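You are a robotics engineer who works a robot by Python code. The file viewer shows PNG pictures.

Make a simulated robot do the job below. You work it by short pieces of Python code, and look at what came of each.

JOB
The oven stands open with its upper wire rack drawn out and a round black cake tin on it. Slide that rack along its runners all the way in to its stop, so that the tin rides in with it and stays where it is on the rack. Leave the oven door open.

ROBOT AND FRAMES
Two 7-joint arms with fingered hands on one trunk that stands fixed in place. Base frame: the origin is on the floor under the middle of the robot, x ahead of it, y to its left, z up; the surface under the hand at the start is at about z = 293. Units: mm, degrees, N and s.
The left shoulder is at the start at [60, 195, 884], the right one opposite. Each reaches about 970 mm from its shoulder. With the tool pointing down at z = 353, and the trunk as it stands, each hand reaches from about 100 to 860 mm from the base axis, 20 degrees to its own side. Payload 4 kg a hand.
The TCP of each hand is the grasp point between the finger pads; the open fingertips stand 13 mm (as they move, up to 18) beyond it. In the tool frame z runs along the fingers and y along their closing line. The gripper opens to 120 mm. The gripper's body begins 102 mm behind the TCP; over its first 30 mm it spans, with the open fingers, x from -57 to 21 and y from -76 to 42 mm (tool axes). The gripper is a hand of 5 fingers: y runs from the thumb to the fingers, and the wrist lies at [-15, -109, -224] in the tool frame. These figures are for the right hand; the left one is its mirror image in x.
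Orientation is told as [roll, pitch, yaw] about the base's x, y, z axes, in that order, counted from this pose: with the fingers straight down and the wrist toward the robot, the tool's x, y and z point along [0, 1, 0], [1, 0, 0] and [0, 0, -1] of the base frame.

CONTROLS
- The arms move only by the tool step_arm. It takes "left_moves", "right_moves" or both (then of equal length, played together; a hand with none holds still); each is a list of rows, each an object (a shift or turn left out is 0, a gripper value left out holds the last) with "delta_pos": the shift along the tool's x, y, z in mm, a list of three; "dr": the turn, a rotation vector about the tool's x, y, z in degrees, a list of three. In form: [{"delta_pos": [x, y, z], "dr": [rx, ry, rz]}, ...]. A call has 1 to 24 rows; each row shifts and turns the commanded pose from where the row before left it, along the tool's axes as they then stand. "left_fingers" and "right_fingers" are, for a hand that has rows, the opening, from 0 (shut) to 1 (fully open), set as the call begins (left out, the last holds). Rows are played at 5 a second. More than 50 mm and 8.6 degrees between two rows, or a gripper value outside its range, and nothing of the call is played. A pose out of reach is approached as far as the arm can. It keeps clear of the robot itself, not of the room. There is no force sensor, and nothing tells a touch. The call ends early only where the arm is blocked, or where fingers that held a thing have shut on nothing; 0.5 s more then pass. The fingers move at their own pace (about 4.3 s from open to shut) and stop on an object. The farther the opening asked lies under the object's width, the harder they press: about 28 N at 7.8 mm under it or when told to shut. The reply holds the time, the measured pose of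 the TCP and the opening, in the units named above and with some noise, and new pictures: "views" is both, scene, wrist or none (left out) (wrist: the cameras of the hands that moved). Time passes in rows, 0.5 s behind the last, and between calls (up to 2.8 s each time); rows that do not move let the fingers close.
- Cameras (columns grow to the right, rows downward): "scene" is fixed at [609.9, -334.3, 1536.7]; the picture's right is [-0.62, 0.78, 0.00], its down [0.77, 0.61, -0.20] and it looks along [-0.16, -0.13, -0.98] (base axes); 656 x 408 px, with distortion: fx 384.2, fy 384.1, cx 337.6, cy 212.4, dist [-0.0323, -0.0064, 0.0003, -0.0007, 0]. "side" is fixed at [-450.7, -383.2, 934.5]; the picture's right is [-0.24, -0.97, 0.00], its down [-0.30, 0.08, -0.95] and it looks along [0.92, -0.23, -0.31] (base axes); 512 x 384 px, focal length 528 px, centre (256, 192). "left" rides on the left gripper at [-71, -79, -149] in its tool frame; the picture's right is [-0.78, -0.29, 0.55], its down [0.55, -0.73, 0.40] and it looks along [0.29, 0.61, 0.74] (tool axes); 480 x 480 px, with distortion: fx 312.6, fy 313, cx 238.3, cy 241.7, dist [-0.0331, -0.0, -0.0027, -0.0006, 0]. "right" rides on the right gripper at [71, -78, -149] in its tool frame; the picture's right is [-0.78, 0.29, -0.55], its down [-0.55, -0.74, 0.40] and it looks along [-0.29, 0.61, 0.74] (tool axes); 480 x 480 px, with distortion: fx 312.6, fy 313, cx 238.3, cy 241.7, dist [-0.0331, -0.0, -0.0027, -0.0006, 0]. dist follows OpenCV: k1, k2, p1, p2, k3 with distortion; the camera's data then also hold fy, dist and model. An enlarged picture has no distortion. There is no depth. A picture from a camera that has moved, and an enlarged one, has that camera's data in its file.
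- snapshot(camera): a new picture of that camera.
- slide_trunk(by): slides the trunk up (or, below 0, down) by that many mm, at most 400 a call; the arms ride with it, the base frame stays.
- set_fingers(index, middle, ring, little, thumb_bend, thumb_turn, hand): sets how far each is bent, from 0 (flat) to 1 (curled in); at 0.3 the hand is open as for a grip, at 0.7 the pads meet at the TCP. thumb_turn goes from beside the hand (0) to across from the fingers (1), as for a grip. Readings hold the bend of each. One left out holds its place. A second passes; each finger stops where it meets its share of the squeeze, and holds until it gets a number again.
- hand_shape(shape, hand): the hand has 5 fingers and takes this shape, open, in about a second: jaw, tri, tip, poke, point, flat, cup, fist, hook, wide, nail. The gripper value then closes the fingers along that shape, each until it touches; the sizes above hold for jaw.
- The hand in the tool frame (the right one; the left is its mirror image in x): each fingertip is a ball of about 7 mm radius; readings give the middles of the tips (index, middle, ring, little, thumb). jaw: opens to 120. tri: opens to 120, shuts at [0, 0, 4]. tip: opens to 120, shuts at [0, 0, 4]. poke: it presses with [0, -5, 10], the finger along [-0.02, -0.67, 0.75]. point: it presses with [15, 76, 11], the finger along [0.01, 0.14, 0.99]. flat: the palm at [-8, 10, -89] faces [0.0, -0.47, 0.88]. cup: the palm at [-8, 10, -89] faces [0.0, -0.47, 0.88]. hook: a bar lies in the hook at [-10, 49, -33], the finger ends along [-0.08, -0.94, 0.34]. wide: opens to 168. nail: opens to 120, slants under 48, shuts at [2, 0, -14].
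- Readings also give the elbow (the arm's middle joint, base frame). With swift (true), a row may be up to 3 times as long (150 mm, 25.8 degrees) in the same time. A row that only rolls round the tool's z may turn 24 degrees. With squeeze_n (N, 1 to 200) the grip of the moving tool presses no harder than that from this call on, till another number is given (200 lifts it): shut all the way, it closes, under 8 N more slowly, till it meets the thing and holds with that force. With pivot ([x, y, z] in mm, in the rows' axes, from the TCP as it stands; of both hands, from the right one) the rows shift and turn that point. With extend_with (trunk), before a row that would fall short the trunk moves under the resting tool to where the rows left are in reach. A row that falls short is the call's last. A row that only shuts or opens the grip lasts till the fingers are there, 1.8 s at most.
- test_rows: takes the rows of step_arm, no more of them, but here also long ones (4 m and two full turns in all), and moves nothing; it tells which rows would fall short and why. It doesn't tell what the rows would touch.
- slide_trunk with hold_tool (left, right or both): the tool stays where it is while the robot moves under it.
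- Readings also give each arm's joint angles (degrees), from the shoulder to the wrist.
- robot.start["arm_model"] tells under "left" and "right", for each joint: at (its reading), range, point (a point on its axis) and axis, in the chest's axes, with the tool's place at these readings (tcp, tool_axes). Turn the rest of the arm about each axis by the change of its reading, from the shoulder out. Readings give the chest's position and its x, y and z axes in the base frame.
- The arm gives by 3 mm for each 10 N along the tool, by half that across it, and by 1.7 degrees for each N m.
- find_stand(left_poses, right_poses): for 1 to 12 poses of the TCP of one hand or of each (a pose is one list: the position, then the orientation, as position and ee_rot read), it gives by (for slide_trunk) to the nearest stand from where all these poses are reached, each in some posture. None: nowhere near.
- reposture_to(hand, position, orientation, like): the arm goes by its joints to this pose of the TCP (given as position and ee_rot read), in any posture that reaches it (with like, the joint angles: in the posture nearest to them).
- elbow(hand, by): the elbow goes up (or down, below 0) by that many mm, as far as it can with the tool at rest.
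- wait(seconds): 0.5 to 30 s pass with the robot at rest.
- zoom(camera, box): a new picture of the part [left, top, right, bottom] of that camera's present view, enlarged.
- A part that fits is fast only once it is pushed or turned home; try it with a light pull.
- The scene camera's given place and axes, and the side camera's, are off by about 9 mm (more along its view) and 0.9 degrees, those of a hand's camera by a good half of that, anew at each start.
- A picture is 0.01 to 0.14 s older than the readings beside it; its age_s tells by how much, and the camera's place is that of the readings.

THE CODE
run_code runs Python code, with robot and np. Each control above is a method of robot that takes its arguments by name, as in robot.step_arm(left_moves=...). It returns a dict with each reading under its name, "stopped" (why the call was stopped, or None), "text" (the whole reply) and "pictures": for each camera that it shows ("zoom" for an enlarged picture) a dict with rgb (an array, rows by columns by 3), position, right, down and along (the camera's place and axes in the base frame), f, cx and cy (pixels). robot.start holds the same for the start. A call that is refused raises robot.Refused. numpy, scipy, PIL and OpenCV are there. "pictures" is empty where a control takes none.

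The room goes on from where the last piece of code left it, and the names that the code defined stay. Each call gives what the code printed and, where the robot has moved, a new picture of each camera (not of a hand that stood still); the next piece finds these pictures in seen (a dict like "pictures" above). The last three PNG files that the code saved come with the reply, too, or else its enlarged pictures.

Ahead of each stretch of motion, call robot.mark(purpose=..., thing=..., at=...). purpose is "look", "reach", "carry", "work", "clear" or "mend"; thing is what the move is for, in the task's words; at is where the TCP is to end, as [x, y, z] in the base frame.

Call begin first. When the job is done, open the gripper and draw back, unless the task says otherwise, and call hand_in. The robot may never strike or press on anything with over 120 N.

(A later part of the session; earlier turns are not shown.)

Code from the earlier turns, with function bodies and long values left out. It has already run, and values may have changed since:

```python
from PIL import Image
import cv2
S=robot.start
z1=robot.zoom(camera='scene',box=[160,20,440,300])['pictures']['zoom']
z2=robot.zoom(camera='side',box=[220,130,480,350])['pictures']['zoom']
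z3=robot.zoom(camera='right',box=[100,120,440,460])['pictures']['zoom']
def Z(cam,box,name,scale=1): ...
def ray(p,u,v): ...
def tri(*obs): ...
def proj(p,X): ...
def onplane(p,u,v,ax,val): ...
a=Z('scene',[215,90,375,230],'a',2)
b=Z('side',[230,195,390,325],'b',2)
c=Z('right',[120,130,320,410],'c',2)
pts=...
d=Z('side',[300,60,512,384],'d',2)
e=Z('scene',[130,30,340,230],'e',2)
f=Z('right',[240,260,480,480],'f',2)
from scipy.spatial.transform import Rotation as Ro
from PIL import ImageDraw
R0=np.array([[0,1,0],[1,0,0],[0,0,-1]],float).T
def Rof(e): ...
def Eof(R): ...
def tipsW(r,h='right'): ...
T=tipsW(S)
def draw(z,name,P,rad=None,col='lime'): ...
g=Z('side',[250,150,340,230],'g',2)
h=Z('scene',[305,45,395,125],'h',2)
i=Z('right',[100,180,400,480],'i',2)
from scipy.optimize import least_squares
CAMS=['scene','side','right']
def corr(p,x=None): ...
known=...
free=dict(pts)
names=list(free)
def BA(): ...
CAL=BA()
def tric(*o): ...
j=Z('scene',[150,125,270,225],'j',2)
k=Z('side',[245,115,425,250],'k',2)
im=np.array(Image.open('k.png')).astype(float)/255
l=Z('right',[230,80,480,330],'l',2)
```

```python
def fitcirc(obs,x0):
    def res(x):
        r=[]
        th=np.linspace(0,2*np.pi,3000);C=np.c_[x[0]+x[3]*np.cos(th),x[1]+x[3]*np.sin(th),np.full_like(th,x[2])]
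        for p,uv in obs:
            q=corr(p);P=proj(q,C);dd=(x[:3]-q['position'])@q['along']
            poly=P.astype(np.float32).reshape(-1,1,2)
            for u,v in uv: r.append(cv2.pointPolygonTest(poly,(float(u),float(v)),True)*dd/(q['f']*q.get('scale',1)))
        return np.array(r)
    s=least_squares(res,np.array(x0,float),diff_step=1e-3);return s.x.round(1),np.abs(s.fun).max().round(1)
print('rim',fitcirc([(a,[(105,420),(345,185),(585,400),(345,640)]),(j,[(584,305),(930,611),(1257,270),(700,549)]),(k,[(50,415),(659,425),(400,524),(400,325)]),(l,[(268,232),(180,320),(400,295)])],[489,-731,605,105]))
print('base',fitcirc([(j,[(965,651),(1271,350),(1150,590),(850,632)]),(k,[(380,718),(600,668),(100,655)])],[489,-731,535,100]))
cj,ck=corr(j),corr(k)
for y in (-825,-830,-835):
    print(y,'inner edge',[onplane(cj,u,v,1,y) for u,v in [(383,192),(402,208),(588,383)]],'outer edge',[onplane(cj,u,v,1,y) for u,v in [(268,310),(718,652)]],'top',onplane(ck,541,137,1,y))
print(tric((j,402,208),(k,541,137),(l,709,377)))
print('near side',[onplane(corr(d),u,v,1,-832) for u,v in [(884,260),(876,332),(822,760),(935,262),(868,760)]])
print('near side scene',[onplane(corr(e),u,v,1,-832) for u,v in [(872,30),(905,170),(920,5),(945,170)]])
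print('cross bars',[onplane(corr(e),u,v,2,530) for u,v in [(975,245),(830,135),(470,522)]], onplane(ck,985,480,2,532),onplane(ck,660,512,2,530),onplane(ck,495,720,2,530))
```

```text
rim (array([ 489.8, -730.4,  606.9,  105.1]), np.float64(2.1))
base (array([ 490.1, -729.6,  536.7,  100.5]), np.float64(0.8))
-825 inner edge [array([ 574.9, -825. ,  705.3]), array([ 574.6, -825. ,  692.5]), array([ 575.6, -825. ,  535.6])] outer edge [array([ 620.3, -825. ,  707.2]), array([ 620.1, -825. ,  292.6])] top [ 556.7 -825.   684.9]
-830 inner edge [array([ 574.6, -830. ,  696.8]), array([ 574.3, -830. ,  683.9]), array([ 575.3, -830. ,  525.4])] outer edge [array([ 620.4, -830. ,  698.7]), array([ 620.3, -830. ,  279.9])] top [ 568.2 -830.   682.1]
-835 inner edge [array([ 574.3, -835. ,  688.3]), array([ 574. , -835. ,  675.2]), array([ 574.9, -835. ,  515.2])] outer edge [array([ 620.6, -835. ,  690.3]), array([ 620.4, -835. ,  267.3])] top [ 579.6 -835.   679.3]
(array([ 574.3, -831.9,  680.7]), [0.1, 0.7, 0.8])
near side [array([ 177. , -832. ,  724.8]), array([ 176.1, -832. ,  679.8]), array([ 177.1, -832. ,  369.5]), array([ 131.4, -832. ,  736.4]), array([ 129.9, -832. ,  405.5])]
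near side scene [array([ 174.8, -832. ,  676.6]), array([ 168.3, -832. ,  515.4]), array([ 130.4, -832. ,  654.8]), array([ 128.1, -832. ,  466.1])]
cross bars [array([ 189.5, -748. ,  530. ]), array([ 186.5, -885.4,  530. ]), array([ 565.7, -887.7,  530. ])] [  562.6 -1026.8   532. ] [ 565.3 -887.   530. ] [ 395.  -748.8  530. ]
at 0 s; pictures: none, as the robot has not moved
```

```python
Rs=Rof(S['right_ee_rot']);Ps=np.array(S['right_position'])
J={'idx PIP':((h,580,567),(k,150,225)),'idx DIP':((h,557,645),(k,147,333)),'idx tip':((h,558,678),(k,149,410)),
'mid PIP':((h,467,553),(k,207,205)),'mid DIP':((h,465,635),(k,205,322)),'ring DIP':((h,408,565),(k,272,298)),'lit PIP':((h,425,338),(k,378,187))}
for n,o in J.items():
    X,er=tric(*o);print(n,(Rs.T@(X-Ps)).round(1),er)
from scipy.spatial.transform import Slerp
def rows_from(P0,R0_,poses):
    rows=[];P,R=np.array(P0,float),R0_
    for Q,Rq in poses:
        rows.append({'delta_pos':(R.T@(np.array(Q)-P)).round(3).tolist(),'dr':Ro.from_matrix(R.T@Rq).as_rotvec(degrees=True).round(3).tolist()})
        P,R=np.array(Q,float),Rq
    return rows
def bez(C,t):
    C=[np.array(x,float) for x in C]
    while len(C)>1: C=[(1-t)*p+t*q for p,q in zip(C[:-1],C[1:])]
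    return C[0]
def ease(n,ramp=3):
    w=np.minimum(1,np.minimum(np.arange(1,n+1),np.arange(n,0,-1))/ramp);return np.cumsum(w)/w.sum()
def path(C,Ra,Rb,n,ramp=3):
    sl=Slerp([0,1],Ro.from_matrix([Ra,Rb]))
    return [(bez(C,t),sl(min(1,t)).as_matrix()) for t in ease(n,ramp)]
for al in (0,15,30):
    Rp=Ro.from_euler('x',-al,degrees=True).as_matrix()@Rof([0,0,-90])
    Pp=np.array([375,-580,532])-Rp@np.array([-11,82,-10])
    po=path([Ps,Ps+[90,70,-10],Pp+[0,25,80],Pp],Rs,Rp,16)+[(Pp+[0,-x,0],Rp) for x in (50,100,150,200,260)]
    print(al,Pp.round(),Eof(Rp).round(),robot.test_rows(right_moves=rows_from(Ps,Rs,po))['text'])
```

```text
idx PIP [  7.8  64.4 -45.8] [1.5, 1.5]
idx DIP [  6.3  70.1 -16. ] [1.2, 1.2]
idx tip [ 5.8 68.4  4.1] [0.9, 0.9]
mid PIP [-12.5  78.2 -46.8] [0.2, 0.2]
mid DIP [-12.4  80.7 -14.5] [1.3, 1.3]
ring DIP [-30.5  77.9 -20.9] [0.4, 0.4]
lit PIP [-48.1  47.5 -57.1] [0.5, 0.5]
0 [ 386. -498.  522.] [  0.   0. -90.] every row is in reach
right fingertips at the last pose, as now bent (base frame): [[392.0, -825.0, 519.0], [375.0, -825.0, 519.0], [358.0, -826.0, 524.0], [343.0, -827.0, 542.0], [386.0, -691.0, 522.0]]
15 [ 386. -503.  501.] [ -0. -15. -90.] right hand would fall short: row 11, 12, 13, 14, 15, 16, 17, 18, 19, 20 (row 11: the arm would meet the other arm; short by 10.0 mm and 3.0 degrees; another posture of the arm reaches the last pose; with extend_with the robot looks for a place from which the rows are in reach)
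right fingertips at the last pose, as now bent (base frame): [[392.0, -829.0, 516.0], [375.0, -829.0, 516.0], [358.0, -829.0, 521.0], [343.0, -825.0, 538.0], [386.0, -699.0, 484.0]]
30 [ 386. -514.  482.] [ -0. -30. -90.] right hand would fall short: row 10, 11, 12, 13, 14, 15, 16, 17, 18, 19, 20, 21 (row 10: the arm would meet the other arm; short by 24.0 mm and 7.0 degrees; another posture of the arm reaches the last pose; with extend_with the robot looks for a place from which the rows are in reach)
right fingertips at the last pose, as now bent (base frame): [[392.0, -835.0, 514.0], [375.0, -835.0, 514.0], [358.0, -833.0, 519.0], [343.0, -825.0, 535.0], [386.0, -717.0, 449.0]]
at 0 s; pictures: scene, side
```

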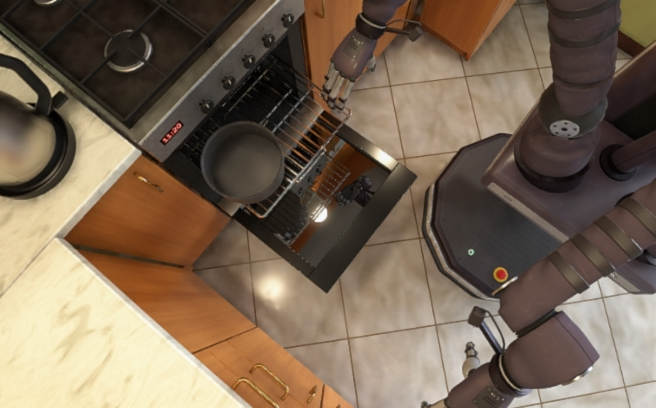

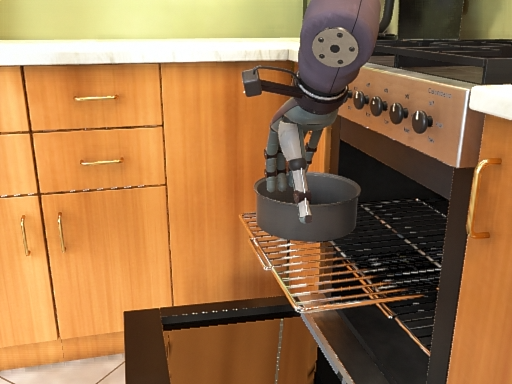

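```python
Rp=Rof([0,0,-82]);CP=np.array([-21,86,-30.])
Pp=np.array([375,-579,532])-Rp@CP
po=path([Ps,Ps+[70,50,-10],Pp+[-10,25,80],Pp],Rs,Rp,15)
FP=np.array([[-12,80.7,-14.5],[-12,78,-47],[-30.5,78,-21],[6,67,5],[-11,67,5],[-28,68,0],[-43,69,-18],[0,-67,1]])
for Q,R in po:
    W=Q+FP@R.T;print(Q.round(),'min y',W[:,1].min().round(),'min z',W[:,2].min().round())
t=robot.test_rows(right_moves=rows_from(Ps,Rs,po+[(Pp+[0,-x,0],Rp) for x in (50,100,150,200,270)]))['text'];print(t)
if t.startswith('every row'):
    robot.mark(purpose='reach',thing='upper wire rack',at=Pp.round().tolist())
    r=robot.step_arm(right_moves=rows_from(Ps,Rs,po));print(r['text'])
    Pc,Rc=Pp.copy(),Rp
    m=Z('side',[200,170,360,320],'m',2);m['cam']='side'
    n=Z('scene',[180,95,380,230],'n',2);n['cam']='scene'
```

```text
[ 199. -592.  695.] min y -638.0 min z 690.0
[ 210. -584.  692.] min y -635.0 min z 687.0
[ 228. -571.  685.] min y -629.0 min z 680.0
[ 246. -558.  675.] min y -621.0 min z 670.0
[ 265. -545.  663.] min y -614.0 min z 658.0
[ 284. -533.  649.] min y -606.0 min z 644.0
[ 302. -521.  633.] min y -597.0 min z 628.0
[ 320. -510.  616.] min y -589.0 min z 611.0
[ 336. -501.  598.] min y -582.0 min z 593.0
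[ 350. -494.  579.] min y -576.0 min z 574.0
[ 363. -489.  560.] min y -572.0 min z 555.0
[ 373. -486.  540.] min y -570.0 min z 535.0
[ 380. -487.  521.] min y -570.0 min z 516.0
[ 383. -489.  508.] min y -571.0 min z 503.0
[ 384. -491.  502.] min y -572.0 min z 497.0
every row is in reach
right fingertips at the last pose, as now bent (base frame): [[399.0, -826.0, 499.0], [382.0, -829.0, 499.0], [365.0, -832.0, 504.0], [351.0, -835.0, 522.0], [374.0, -694.0, 502.0]]
time: 5.1
left_position: [593.5, -78.8, 798.7]
left_ee_rot: [0.3, 0.2, -0.2]
left_finger_gap: 119.7
left_shape: jaw
left_bend: [0.3, 0.3, 0.3, 0.3, 0.3, 0.97]
left_fingertips: [[-5.9, 67.2, 4.9], [11.0, 66.9, 5.6], [28.2, 67.5, 0.3], [42.6, 69.4, -18.3], [-0.1, -66.7, 2.8]]
left_joint angles: [-79.5, 57.9, -57.8, 96.8, 16.0, 26.6, 26.2]
left_elbow: [147.6, -27.5, 1147.2]
right_position: [383.4, -491.1, 503.9]
right_ee_rot: [0.2, 0.1, -82.0]
right_finger_gap: 119.8
right_shape: jaw
right_bend: [0.3, 0.3, 0.3, 0.3, 0.3, 0.97]
right_fingertips: [[5.9, 67.1, 5.1], [-11.8, 66.8, 5.2], [-28.8, 68.4, 0.0], [-42.5, 68.8, -19.0], [0.2, -66.2, 1.5]]
right_joint angles: [-12.4, 60.4, -67.6, 125.0, 162.6, 15.0, -100.5]
right_elbow: [373.0, -215.0, 1047.7]
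right joints allow a turn about the tool's z of: [0.0, -290.0]
trunk travel left (down, up): [-306.0, 284.0]
chest position: [1.5, -0.9, 884.0]
chest axes: [[1.0, 0.0, -0.0018], [0.0, 1.0, 0.0014], [0.0018, -0.0014, 1.0]]
m (384, 512, 3) 1350.4 194.6 56.3
n (412, 656, 3) 1161.3 503.6 358.0
at 5 s; pictures: scene, right, side, m.png, n.png
```

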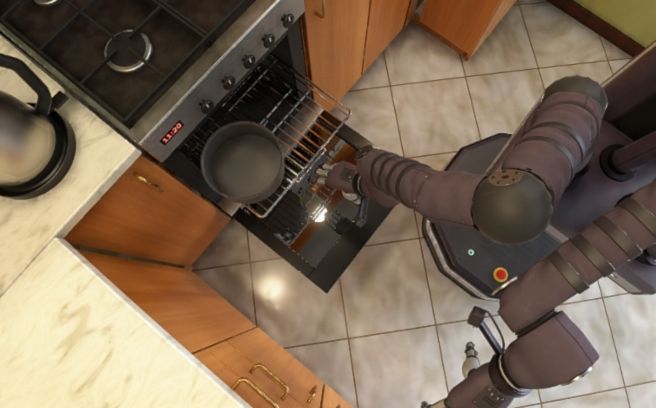

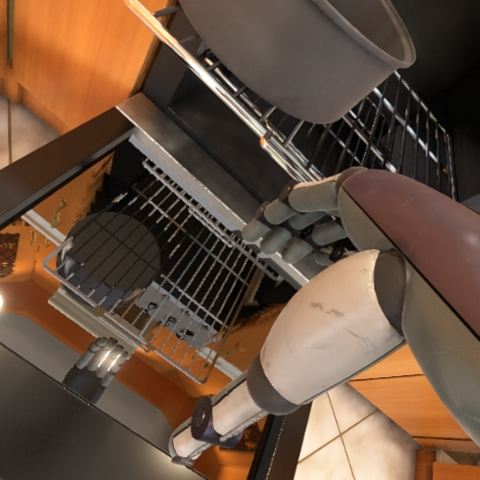

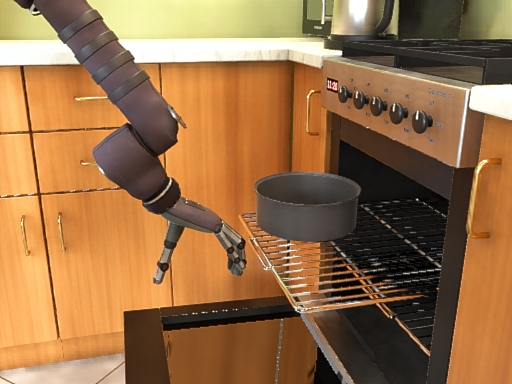

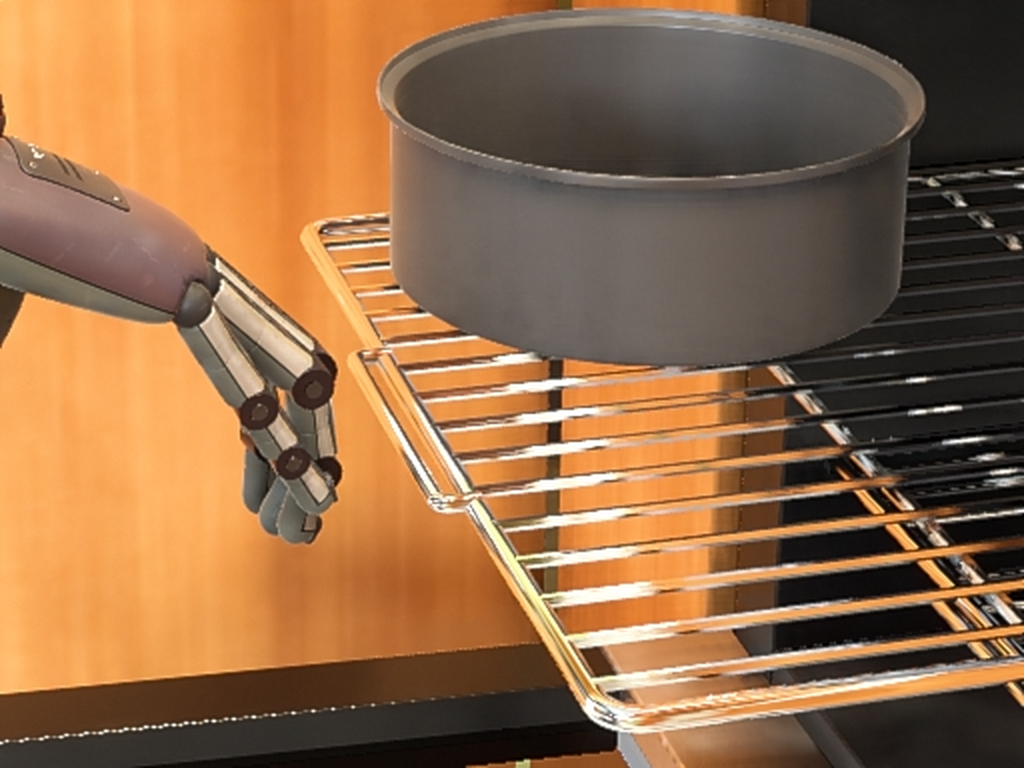

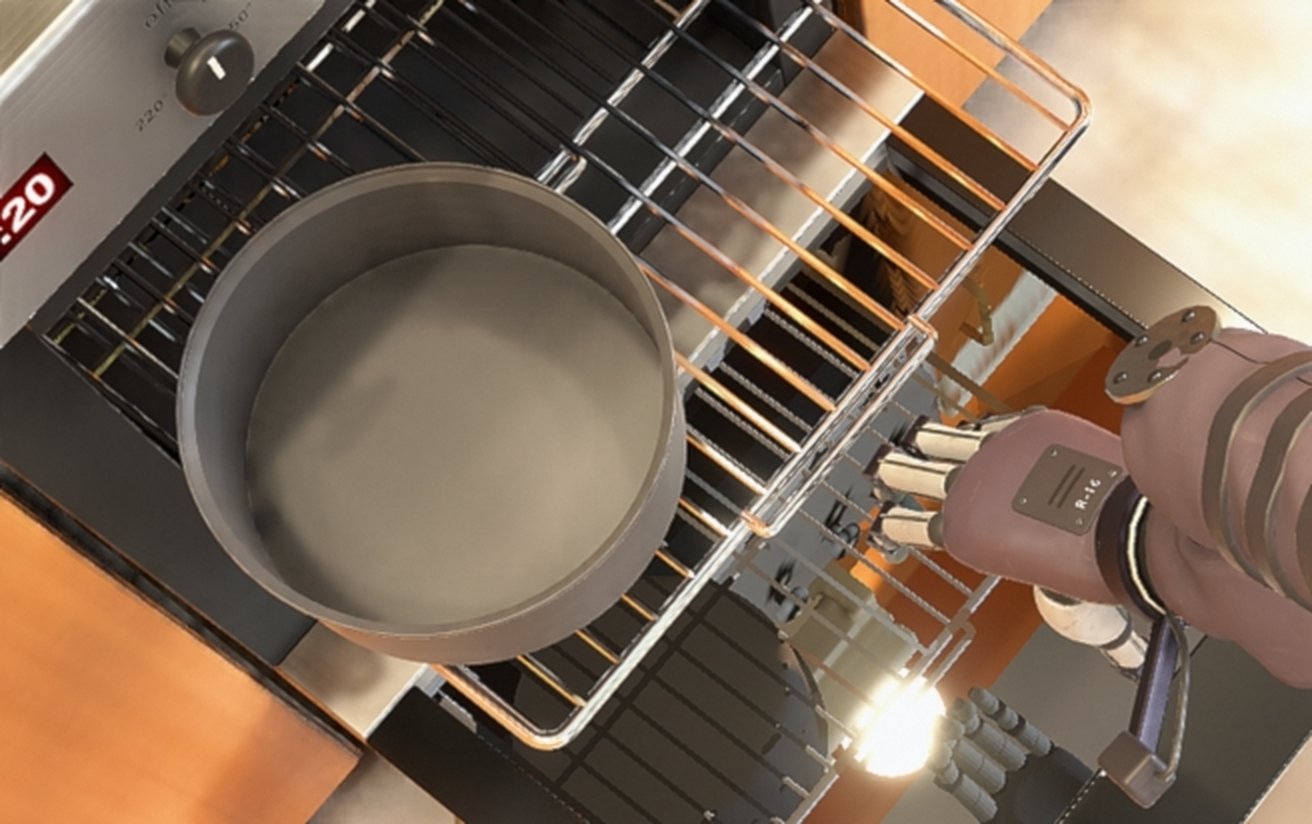

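```python
def topview(p,z,x0=130,x1=650,y0=-950,y1=-520,res=.5):
    q=corr(p);X,Y=np.meshgrid(np.arange(x1,x0,-res),np.arange(y0,y1,res))
    P=np.stack([X,Y,np.full_like(X,z)],-1)-q['position']
    dd=P@q['along'];u=q['cx']+q['f']*(P@q['right'])/dd;v=q['cy']+q['f']*(P@q['down'])/dd
    return cv2.remap(p['rgb'],u.astype('f'),v.astype('f'),cv2.INTER_CUBIC)
def px(x,y): return int(round((650-x)*2)),int(round((y+950)*2))
def gray(im): 
    g=np.log(cv2.cvtColor(im,cv2.COLOR_RGB2GRAY).astype('f')+15);return g
def rimfit(p,c0,z=607):
    G=cv2.GaussianBlur(gray(topview(p,z)),(0,0),1);G0=cv2.GaussianBlur(gray(topview(n,607)),(0,0),1)
    th=np.radians(np.arange(0,360,2));rr=np.arange(95,104.6,.5)
    def samp(G,cx,cy):
        X=cx+np.outer(np.cos(th),rr);Y=cy+np.outer(np.sin(th),rr)
        s=cv2.remap(G,((650-X)*2).astype('f'),((Y+950)*2).astype('f'),cv2.INTER_LINEAR);return s-s.mean(1,keepdims=True)
    ref=samp(G0,489.8,-730.4);best=[]
    for dx in np.arange(-15,15.1,.5):
        for dy in np.arange(-15,15.1,.5):
            best.append((np.minimum(np.abs(samp(G,c0[0]+dx,c0[1]+dy)-ref),.1).mean(),c0[0]+dx,c0[1]+dy))
    return np.round(min(best),3)
def top(name):
    p=Z('scene',[180,95,380,230],name,2);p['cam']='scene';return p
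def go(Q,Rq=None,n=8,via=(),ramp=2,**kw):
    global Pc,Rc,r
    Rq=Rc if Rq is None else Rq
    r=robot.step_arm(right_moves=rows_from(Pc,Rc,path([Pc,*via,Q],Rc,Rq,n,ramp)),**kw)
    Pc,Rc=np.array(Q,float),Rq
    print('aim',Pc.round(1),'stopped',r['stopped'])
    for key in ('time','right_position','right_ee_rot','right_bend','right_fingertips','right_joint angles'): print(key,r[key])
Q=Pc+[0,-70,0]
robot.mark(purpose='work',thing='upper wire rack',at=Q.round().tolist())
go(Q,n=10)
m2=Z('side',[230,160,390,310],'m2',2);m2['cam']='side'
n2=top('n2')
print(rimfit(n2,(489.8,-778.4)))
Image.fromarray(np.hstack([topview(n,532)[:,:700],topview(n2,532)[:,:700]])).save('tv.png')
```

```text
aim [ 383.8 -560.9  502. ] stopped None
time 7.6
right_position [383.7, -559.0, 503.0]
right_ee_rot [0.2, 0.2, -82.0]
right_bend [0.3, 0.3, 0.3, 0.3, 0.3, 0.97]
right_fingertips [[5.9, 67.1, 5.1], [-11.8, 66.8, 5.2], [-28.8, 68.4, 0.0], [-42.5, 68.8, -19.0], [0.2, -66.2, 1.5]]
right_joint angles [-3.2, 59.8, -67.1, 113.5, 141.8, 11.9, -84.5]
m2 (384, 512, 3) 1350.4 117.8 81.9
n2 (412, 656, 3) 1161.3 503.6 358.0
[ 5.200e-02  4.858e+02 -7.769e+02]
at 8 s; pictures: scene, right, side, m2.png, n2.png, tv.png
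```

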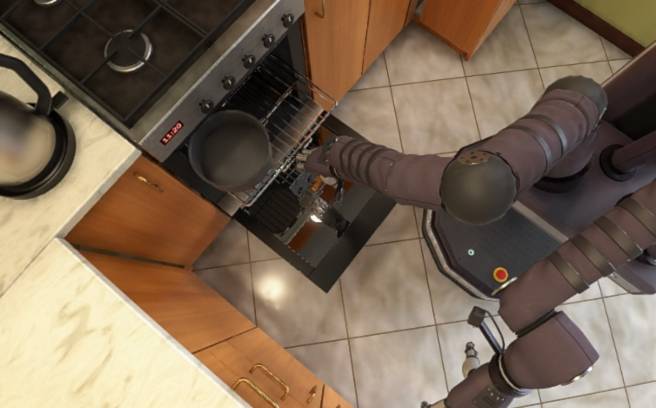

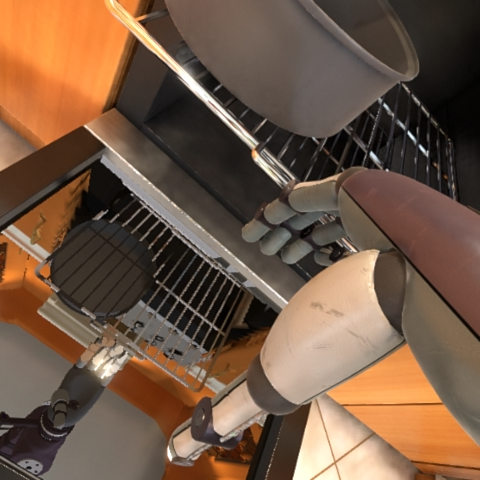

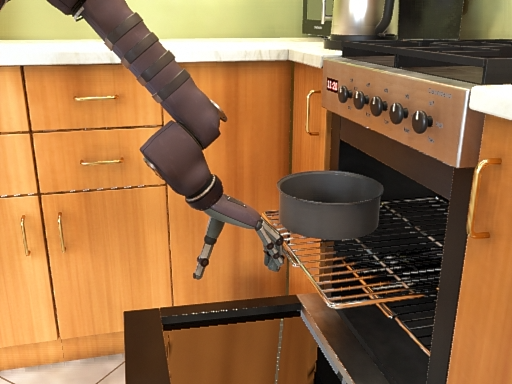

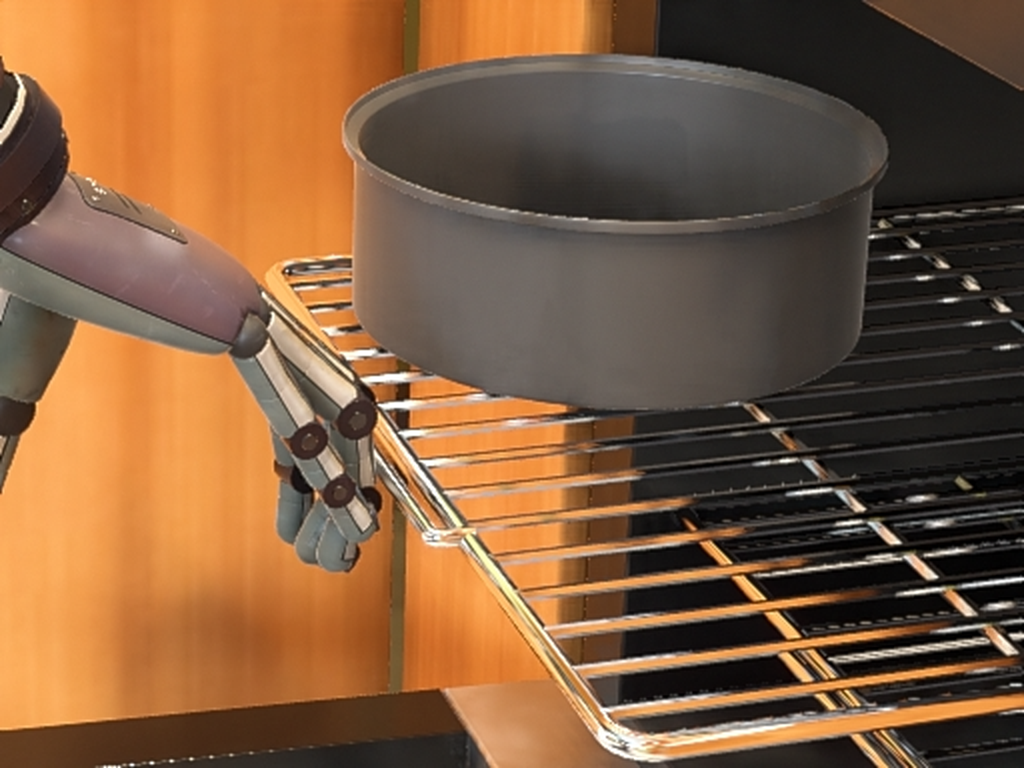

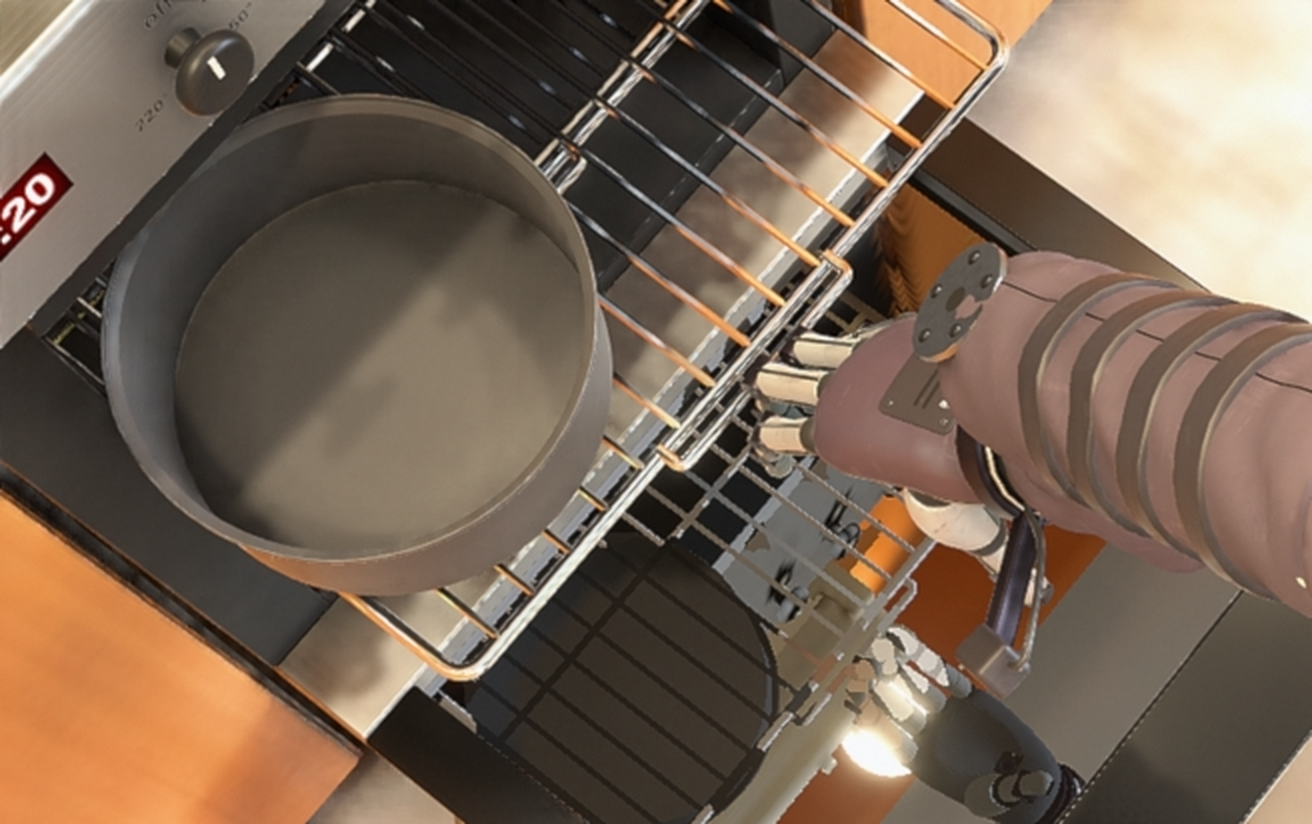

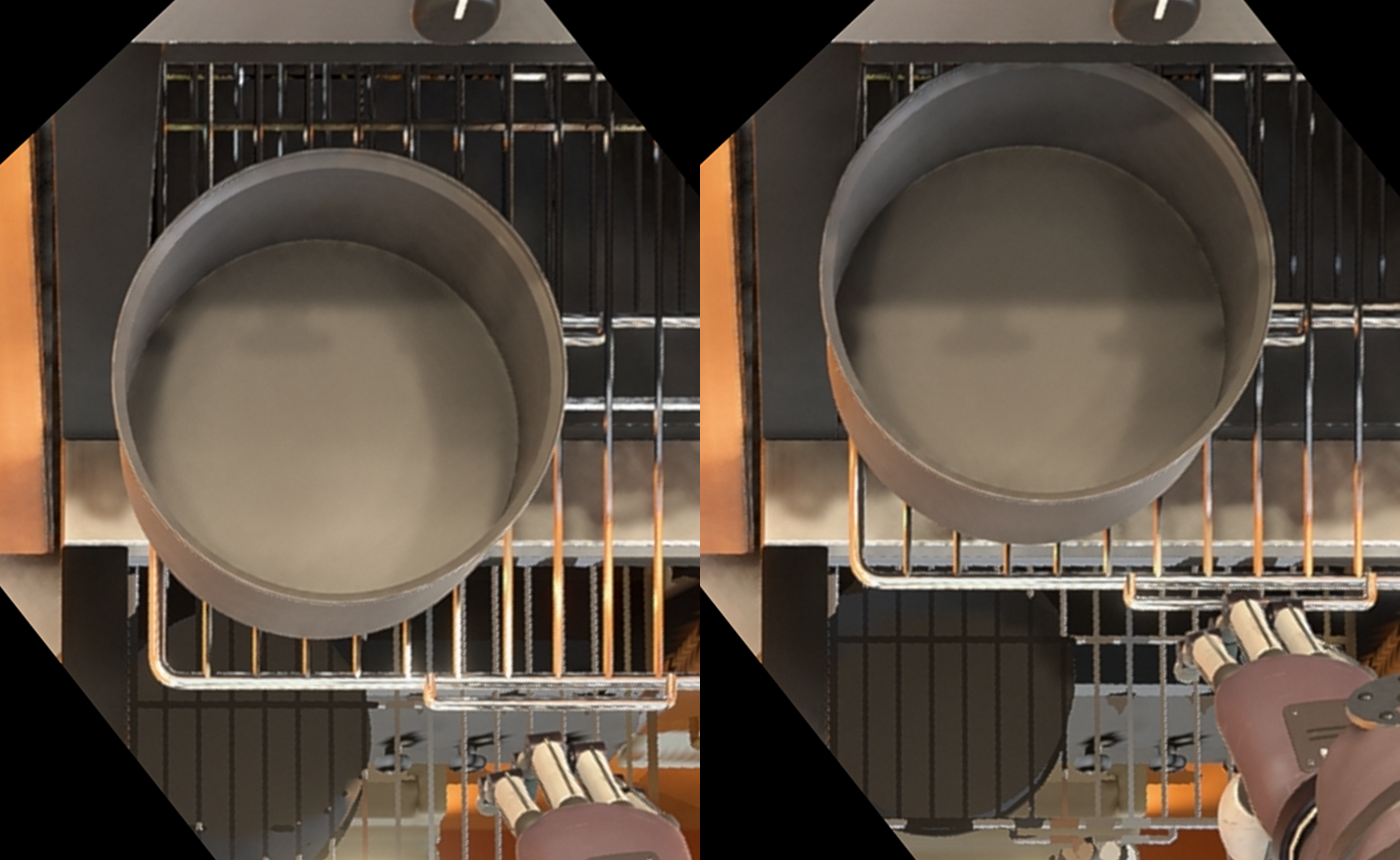

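```python
def shift(p0,p1,z,box,guess,R=10):
    A=gray(topview(p0,z));B=gray(topview(p1,z))
    hp=lambda g:cv2.GaussianBlur(g,(0,0),1)-cv2.GaussianBlur(g,(0,0),4)
    A,B=hp(A),hp(B)
    u0,v0=px(box[1],box[2]);u1,v1=px(box[0],box[3]);du,dv=int(-guess[0]*2),int(guess[1]*2)
    M=cv2.matchTemplate(B[v0+dv-2*R:v1+dv+2*R,u0+du-2*R:u1+du+2*R],A[v0:v1,u0:u1],cv2.TM_CCOEFF_NORMED)
    M=cv2.resize(M,None,fx=5,fy=5,interpolation=cv2.INTER_CUBIC);_,mx,_,(u,v)=cv2.minMaxLoc(M)
    u=(u+.5)/5-.5;v=(v+.5)/5-.5
    return round(-(du+u-2*R)/2,1),round((dv+v-2*R)/2,1),round(mx,2)
def edgefit(p,z,c0,R,angs,w=2.5):
    G=cv2.GaussianBlur(gray(topview(p,z)),(0,0),1);c0=np.array(c0,float)
    for it in range(3):
        th=np.radians(angs);rr=np.arange(R-w,R+w,.1)
        X=c0[0]+np.outer(np.cos(th),rr);Y=c0[1]+np.outer(np.sin(th),rr)
        s=cv2.remap(G,((650-X)*2).astype('f'),((Y+950)*2).astype('f'),cv2.INTER_CUBIC)
        gi=np.abs(s[:,6:]-s[:,:-6]).argmax(1)+3;E=np.c_[X[np.arange(len(th)),gi],Y[np.arange(len(th)),gi]]
        so=least_squares(lambda x:np.linalg.norm(E-x[:2],axis=1)-x[2],[*c0,R],loss='cauchy',f_scale=.3);c0=so.x[:2]
    return so.x.round(1),np.median(np.abs(so.fun)).round(2)
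print('rack',shift(n,n2,532,(420,580,-618,-594),(0,-50)),shift(n,n2,532,(175,330,-625,-594),(0,-50)))
print('rim',edgefit(n,607,(489.8,-730.4),105,np.arange(-20,200,2),1.8),edgefit(n2,607,(485.8,-776.9),105,np.arange(-20,200,2),1.8))
print('floor',edgefit(n,538,(489.8,-730.4),98,np.arange(170,350,2)),edgefit(n2,538,(485.8,-776.9),98,np.arange(170,350,2)))
print('base',edgefit(n,536,(489.8,-730.4),100.5,np.arange(10,140,2)),edgefit(n2,536,(485.8,-776.9),100.5,np.arange(10,140,2)))
print('side rim',fitcirc([(m,[(376,95),(926,100),(650,189),(650,9)]),(n,[(177,405),(430,161),(677,385),(425,635)])],[489,-731,605,105]),
 fitcirc([(m2,[(341,135),(889,152),(630,234),(610,54)]),(n2,[(101,330),(350,93),(596,310),(350,560)])],[486,-777,605,105]))
print('side rack',onplane(corr(m),437,503,0,316),onplane(corr(m2),430,538,0,316))
```

```text
rack (0.1, -50.2, 0.61) (0.1, -50.2, 0.73)
rim (array([ 489.7, -732. ,  105.4]), np.float64(0.25)) (array([ 486. , -778.7,  105.4]), np.float64(0.18))
floor (array([ 490.6, -729.3,   98.3]), np.float64(0.11)) (array([ 486.9, -776.2,   98.1]), np.float64(0.11))
base (array([ 490. , -729.4,  100.2]), np.float64(0.17)) (array([ 486.5, -777.4,  100.8]), np.float64(0.2))
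side rim (array([ 489.2, -730.1,  607. ,  105.5]), np.float64(1.9)) (array([ 485.9, -777. ,  606.8,  105.3]), np.float64(2.4))
side rack [ 316.  -598.3  532.4] [ 316.  -648.2  532. ]
at 8 s; pictures: none, as the robot has not moved
```

```python
Q=Pc+[0,-28,0]
robot.mark(purpose='work',thing='upper wire rack',at=Q.round().tolist())
go(Q,n=5)
m3=Z('side',[250,160,410,310],'m3',2);m3['cam']='side'
n3=top('n3')
print('rack',shift(n,n3,532,(420,580,-618,-594),(0,-78)),shift(n,n3,532,(230,330,-625,-594),(0,-78)))
c3=rimfit(n3,(477,-798));print(c3)
print('rim',edgefit(n3,607,c3[1:]+[0,-1.6],105.4,np.arange(-20,200,2),1.8),'floor',edgefit(n3,538,c3[1:]+[.8,1],98.2,np.arange(170,350,2)))
Image.fromarray(np.hstack([topview(n2,532)[:,:700],topview(n3,532)[:,:700]])).save('tv.png')
```

```text
aim [ 383.8 -588.9  502. ] stopped None
time 8.9
right_position [382.5, -587.6, 502.7]
right_ee_rot [0.1, 0.2, -81.9]
right_bend [0.3, 0.3, 0.3, 0.3, 0.3, 0.97]
right_fingertips [[5.9, 67.1, 5.1], [-11.8, 66.8, 5.2], [-28.8, 68.4, 0.0], [-42.5, 68.8, -19.0], [0.2, -66.2, 1.5]]
right_joint angles [1.6, 58.0, -65.0, 109.4, 138.6, 10.6, -84.7]
m3 (384, 512, 3) 1350.4 66.6 81.9
n3 (412, 656, 3) 1161.3 503.6 358.0
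rack (1.2, -78.3, 0.55) (-0.2, -78.1, 0.34)
[ 6.100e-02  4.775e+02 -7.965e+02]
rim (array([ 477.2, -797.6,  105.4]), np.float64(0.32)) floor (array([ 478. , -794.4,   98.7]), np.float64(0.49))
at 9 s; pictures: scene, right, side, m3.png, n3.png, tv.png
```

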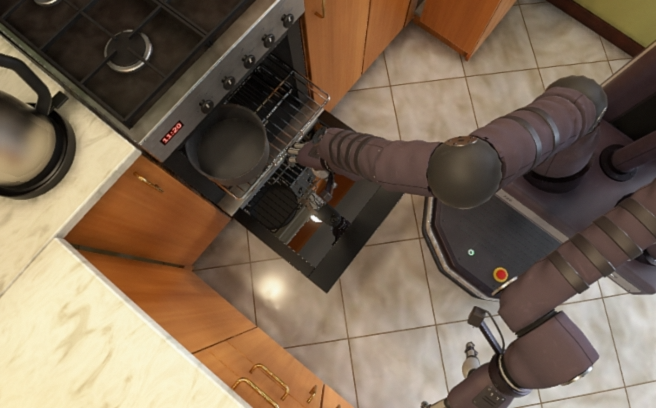

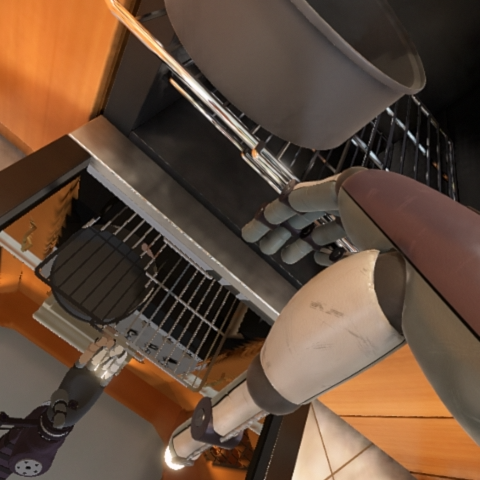

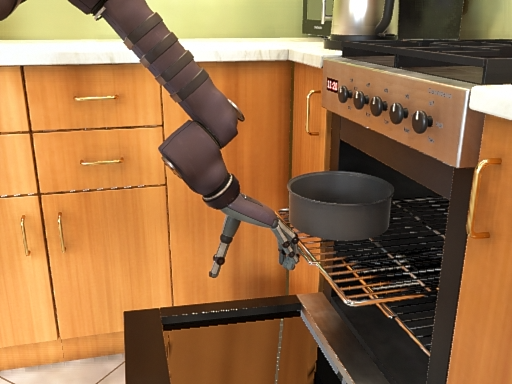

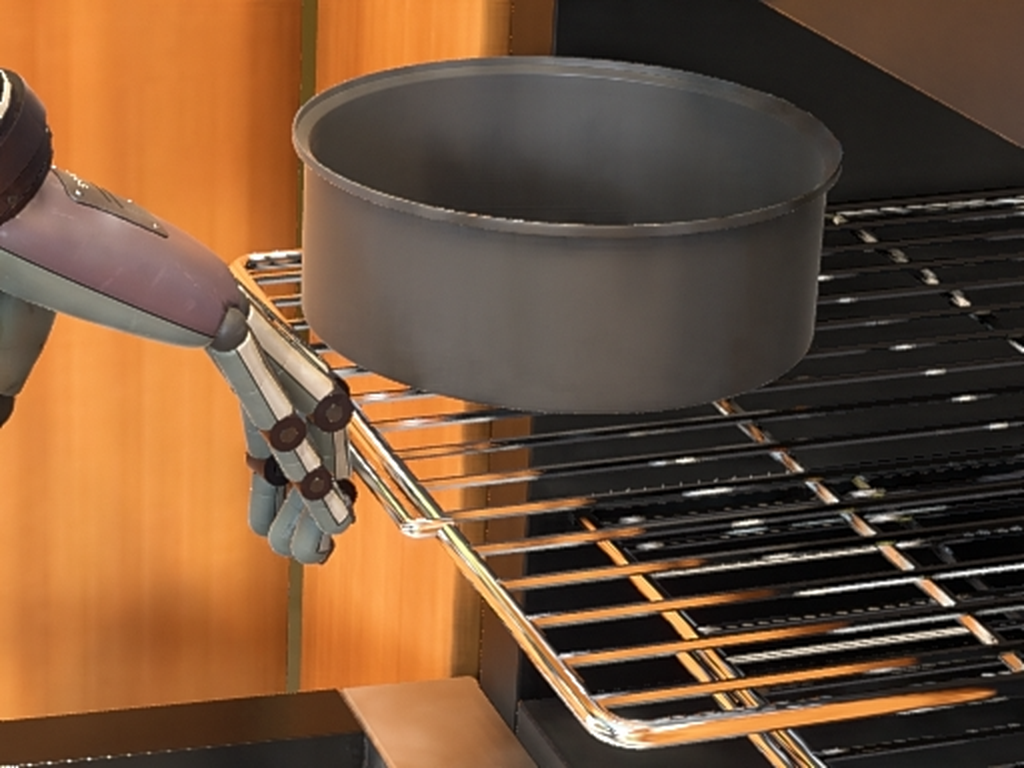

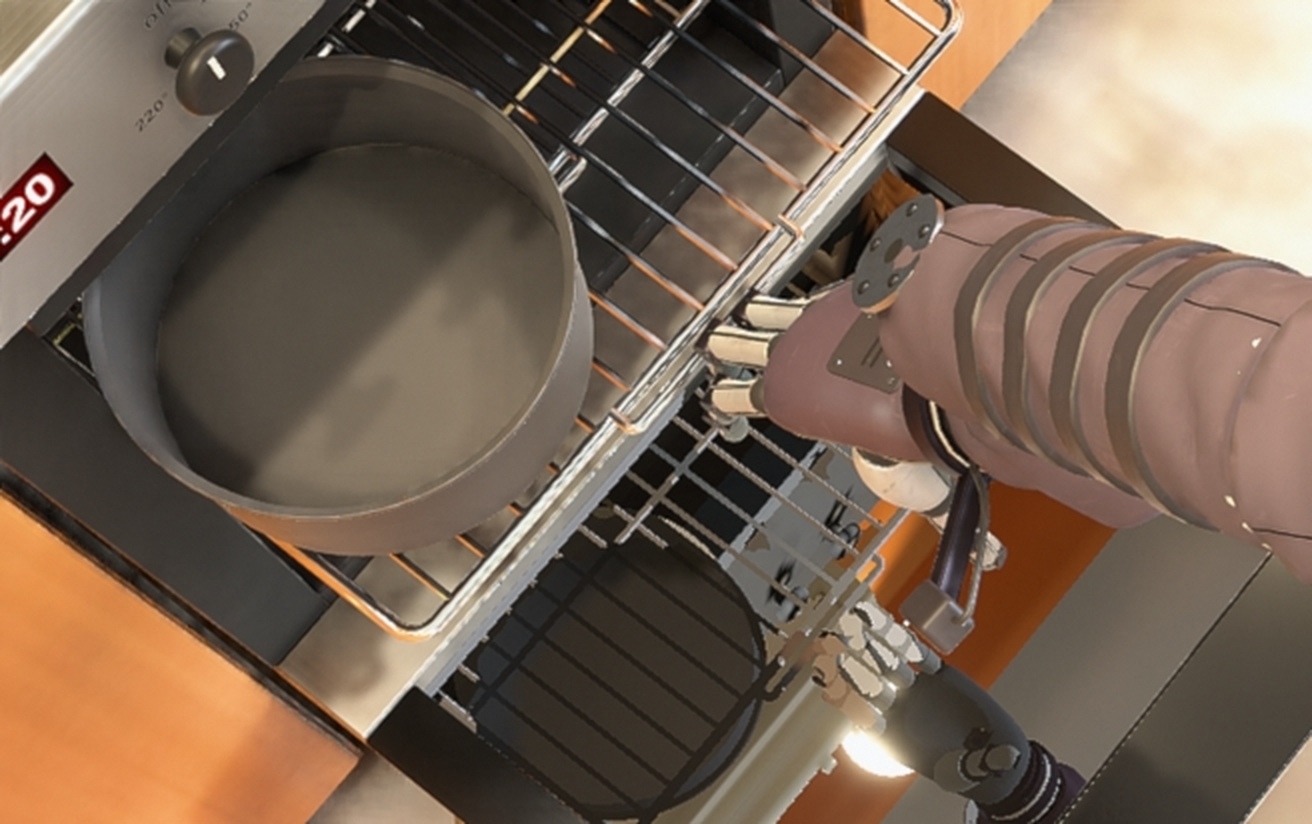

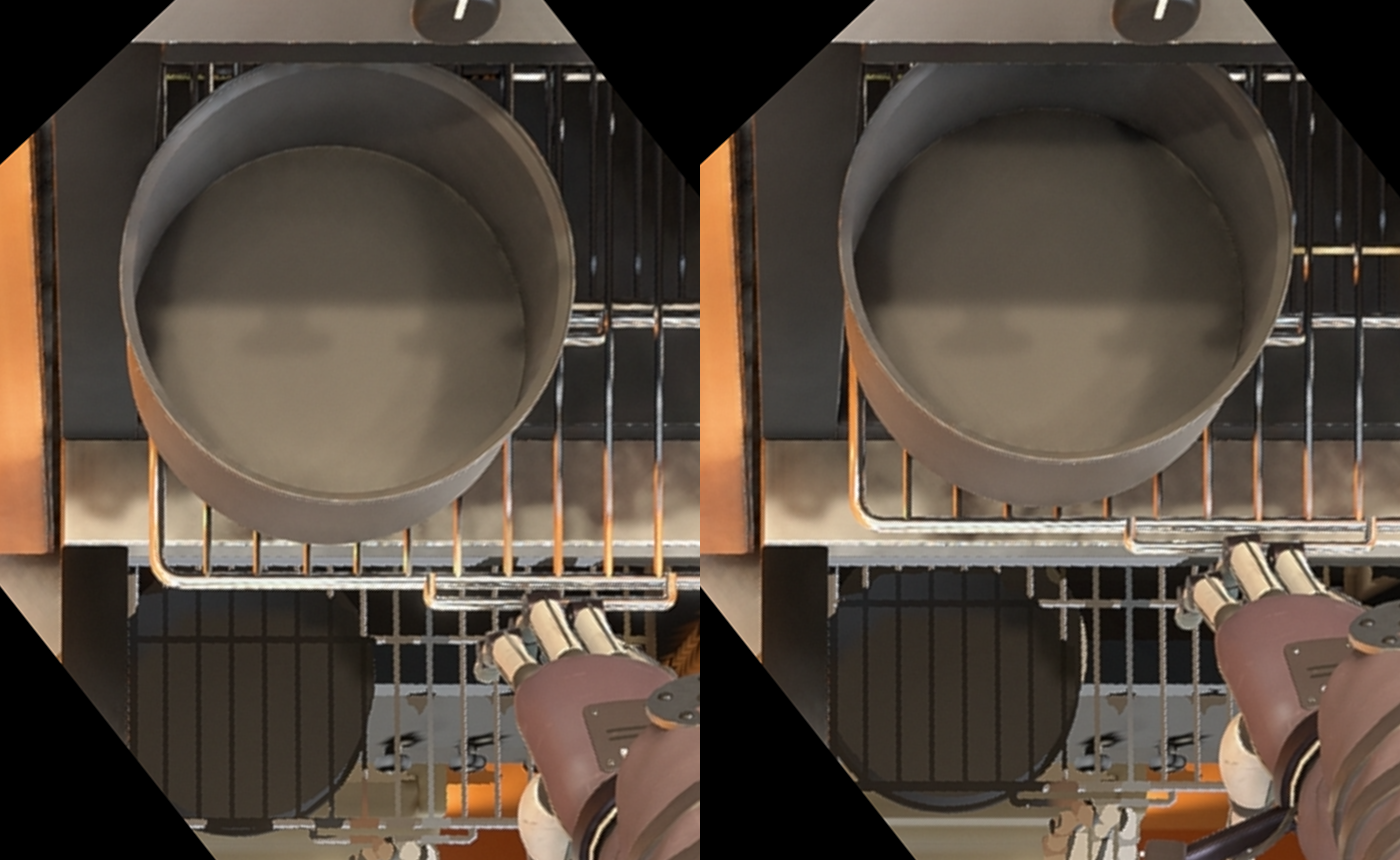

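```python
Rn=Rof([0,0,-90])
Ct=np.array([513.3,-606.5,575]);dirn=np.array([-.2,-.98,0])
Pre=Ct-10*dirn;End=Ct+14.5*dirn
po=path([Pc,Pc+[15,22,35],Pre+[-25,18,0],Pre],Rc,Rn,9,2)
for Q,R in po:
    W=Q+FP@R.T;print(Q.round(),'min y',W[:,1].min().round(),'tin gap',(np.linalg.norm(W[:,:2]-[477.2,-796],axis=1).min()-105-8.5).round(1))
po2=path([Pre,End],Rn,Rn,6,2)
t=robot.test_rows(right_moves=rows_from(Pc,Rc,po+po2))['text'];print(t)
if t.startswith('every row'):
    robot.mark(purpose='mend',thing='round black cake tin',at=End.round().tolist())
    r=robot.step_arm(right_moves=rows_from(Pc,Rc,po+po2));Pc,Rc=End.copy(),Rn
    print(r['stopped'],r['right_position'],r['right_ee_rot'],r['right_joint angles'])
    m4=Z('side',[250,160,410,310],'m4',2);m4['cam']='side'
    n4=top('n4')
    print('rack',shift(n3,n4,532,(175,330,-700,-672),(0,-6),12))
    c4=rimfit(n4,(474,-808));print(c4)
    print('rim',edgefit(n4,607,c4[1:]+[0,-1.6],105.4,np.arange(-10,190,2),1.8),'floor',edgefit(n4,538,c4[1:]+[.8,1],98.2,np.arange(170,350,2)))
    Image.fromarray(np.hstack([topview(n3,532)[:,:700],topview(n4,532)[:,:700]])).save('tv.png')
```

```text
[ 388. -585.  509.] min y -667.0 tin gap 44.6
[ 399. -580.  522.] min y -661.0 tin gap 43.3
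[ 416. -577.  534.] min y -659.0 tin gap 38.5
[ 435. -577.  546.] min y -659.0 tin gap 31.9
[ 456. -579.  557.] min y -660.0 tin gap 25.1
[ 477. -582.  565.] min y -664.0 tin gap 19.2
[ 495. -587.  571.] min y -668.0 tin gap 14.4
[ 510. -593.  575.] min y -674.0 tin gap 10.2
[ 515. -597.  575.] min y -677.0 tin gap 7.9
every row is in reach
right fingertips at the last pose, as now bent (base frame): [[516.0, -688.0, 572.0], [499.0, -688.0, 572.0], [482.0, -689.0, 577.0], [467.0, -690.0, 595.0], [510.0, -554.0, 574.0]]
None [510.7, -620.6, 575.6] [-0.3, -0.1, -89.8] [12.4, 45.4, -41.7, 85.8, 139.4, -24.8, -92.3]
m4 (384, 512, 3) 1350.4 66.6 81.9
n4 (412, 656, 3) 1161.3 503.6 358.0
rack (0.1, -0.3, 0.97)
[ 6.600e-02  4.715e+02 -8.135e+02]
rim (array([ 472.4, -813.3,  105.9]), np.float64(0.8)) floor (array([ 473.1, -810. ,   97. ]), np.float64(0.29))
at 12 s; pictures: scene, right, side, m4.png, n4.png, tv.png
```

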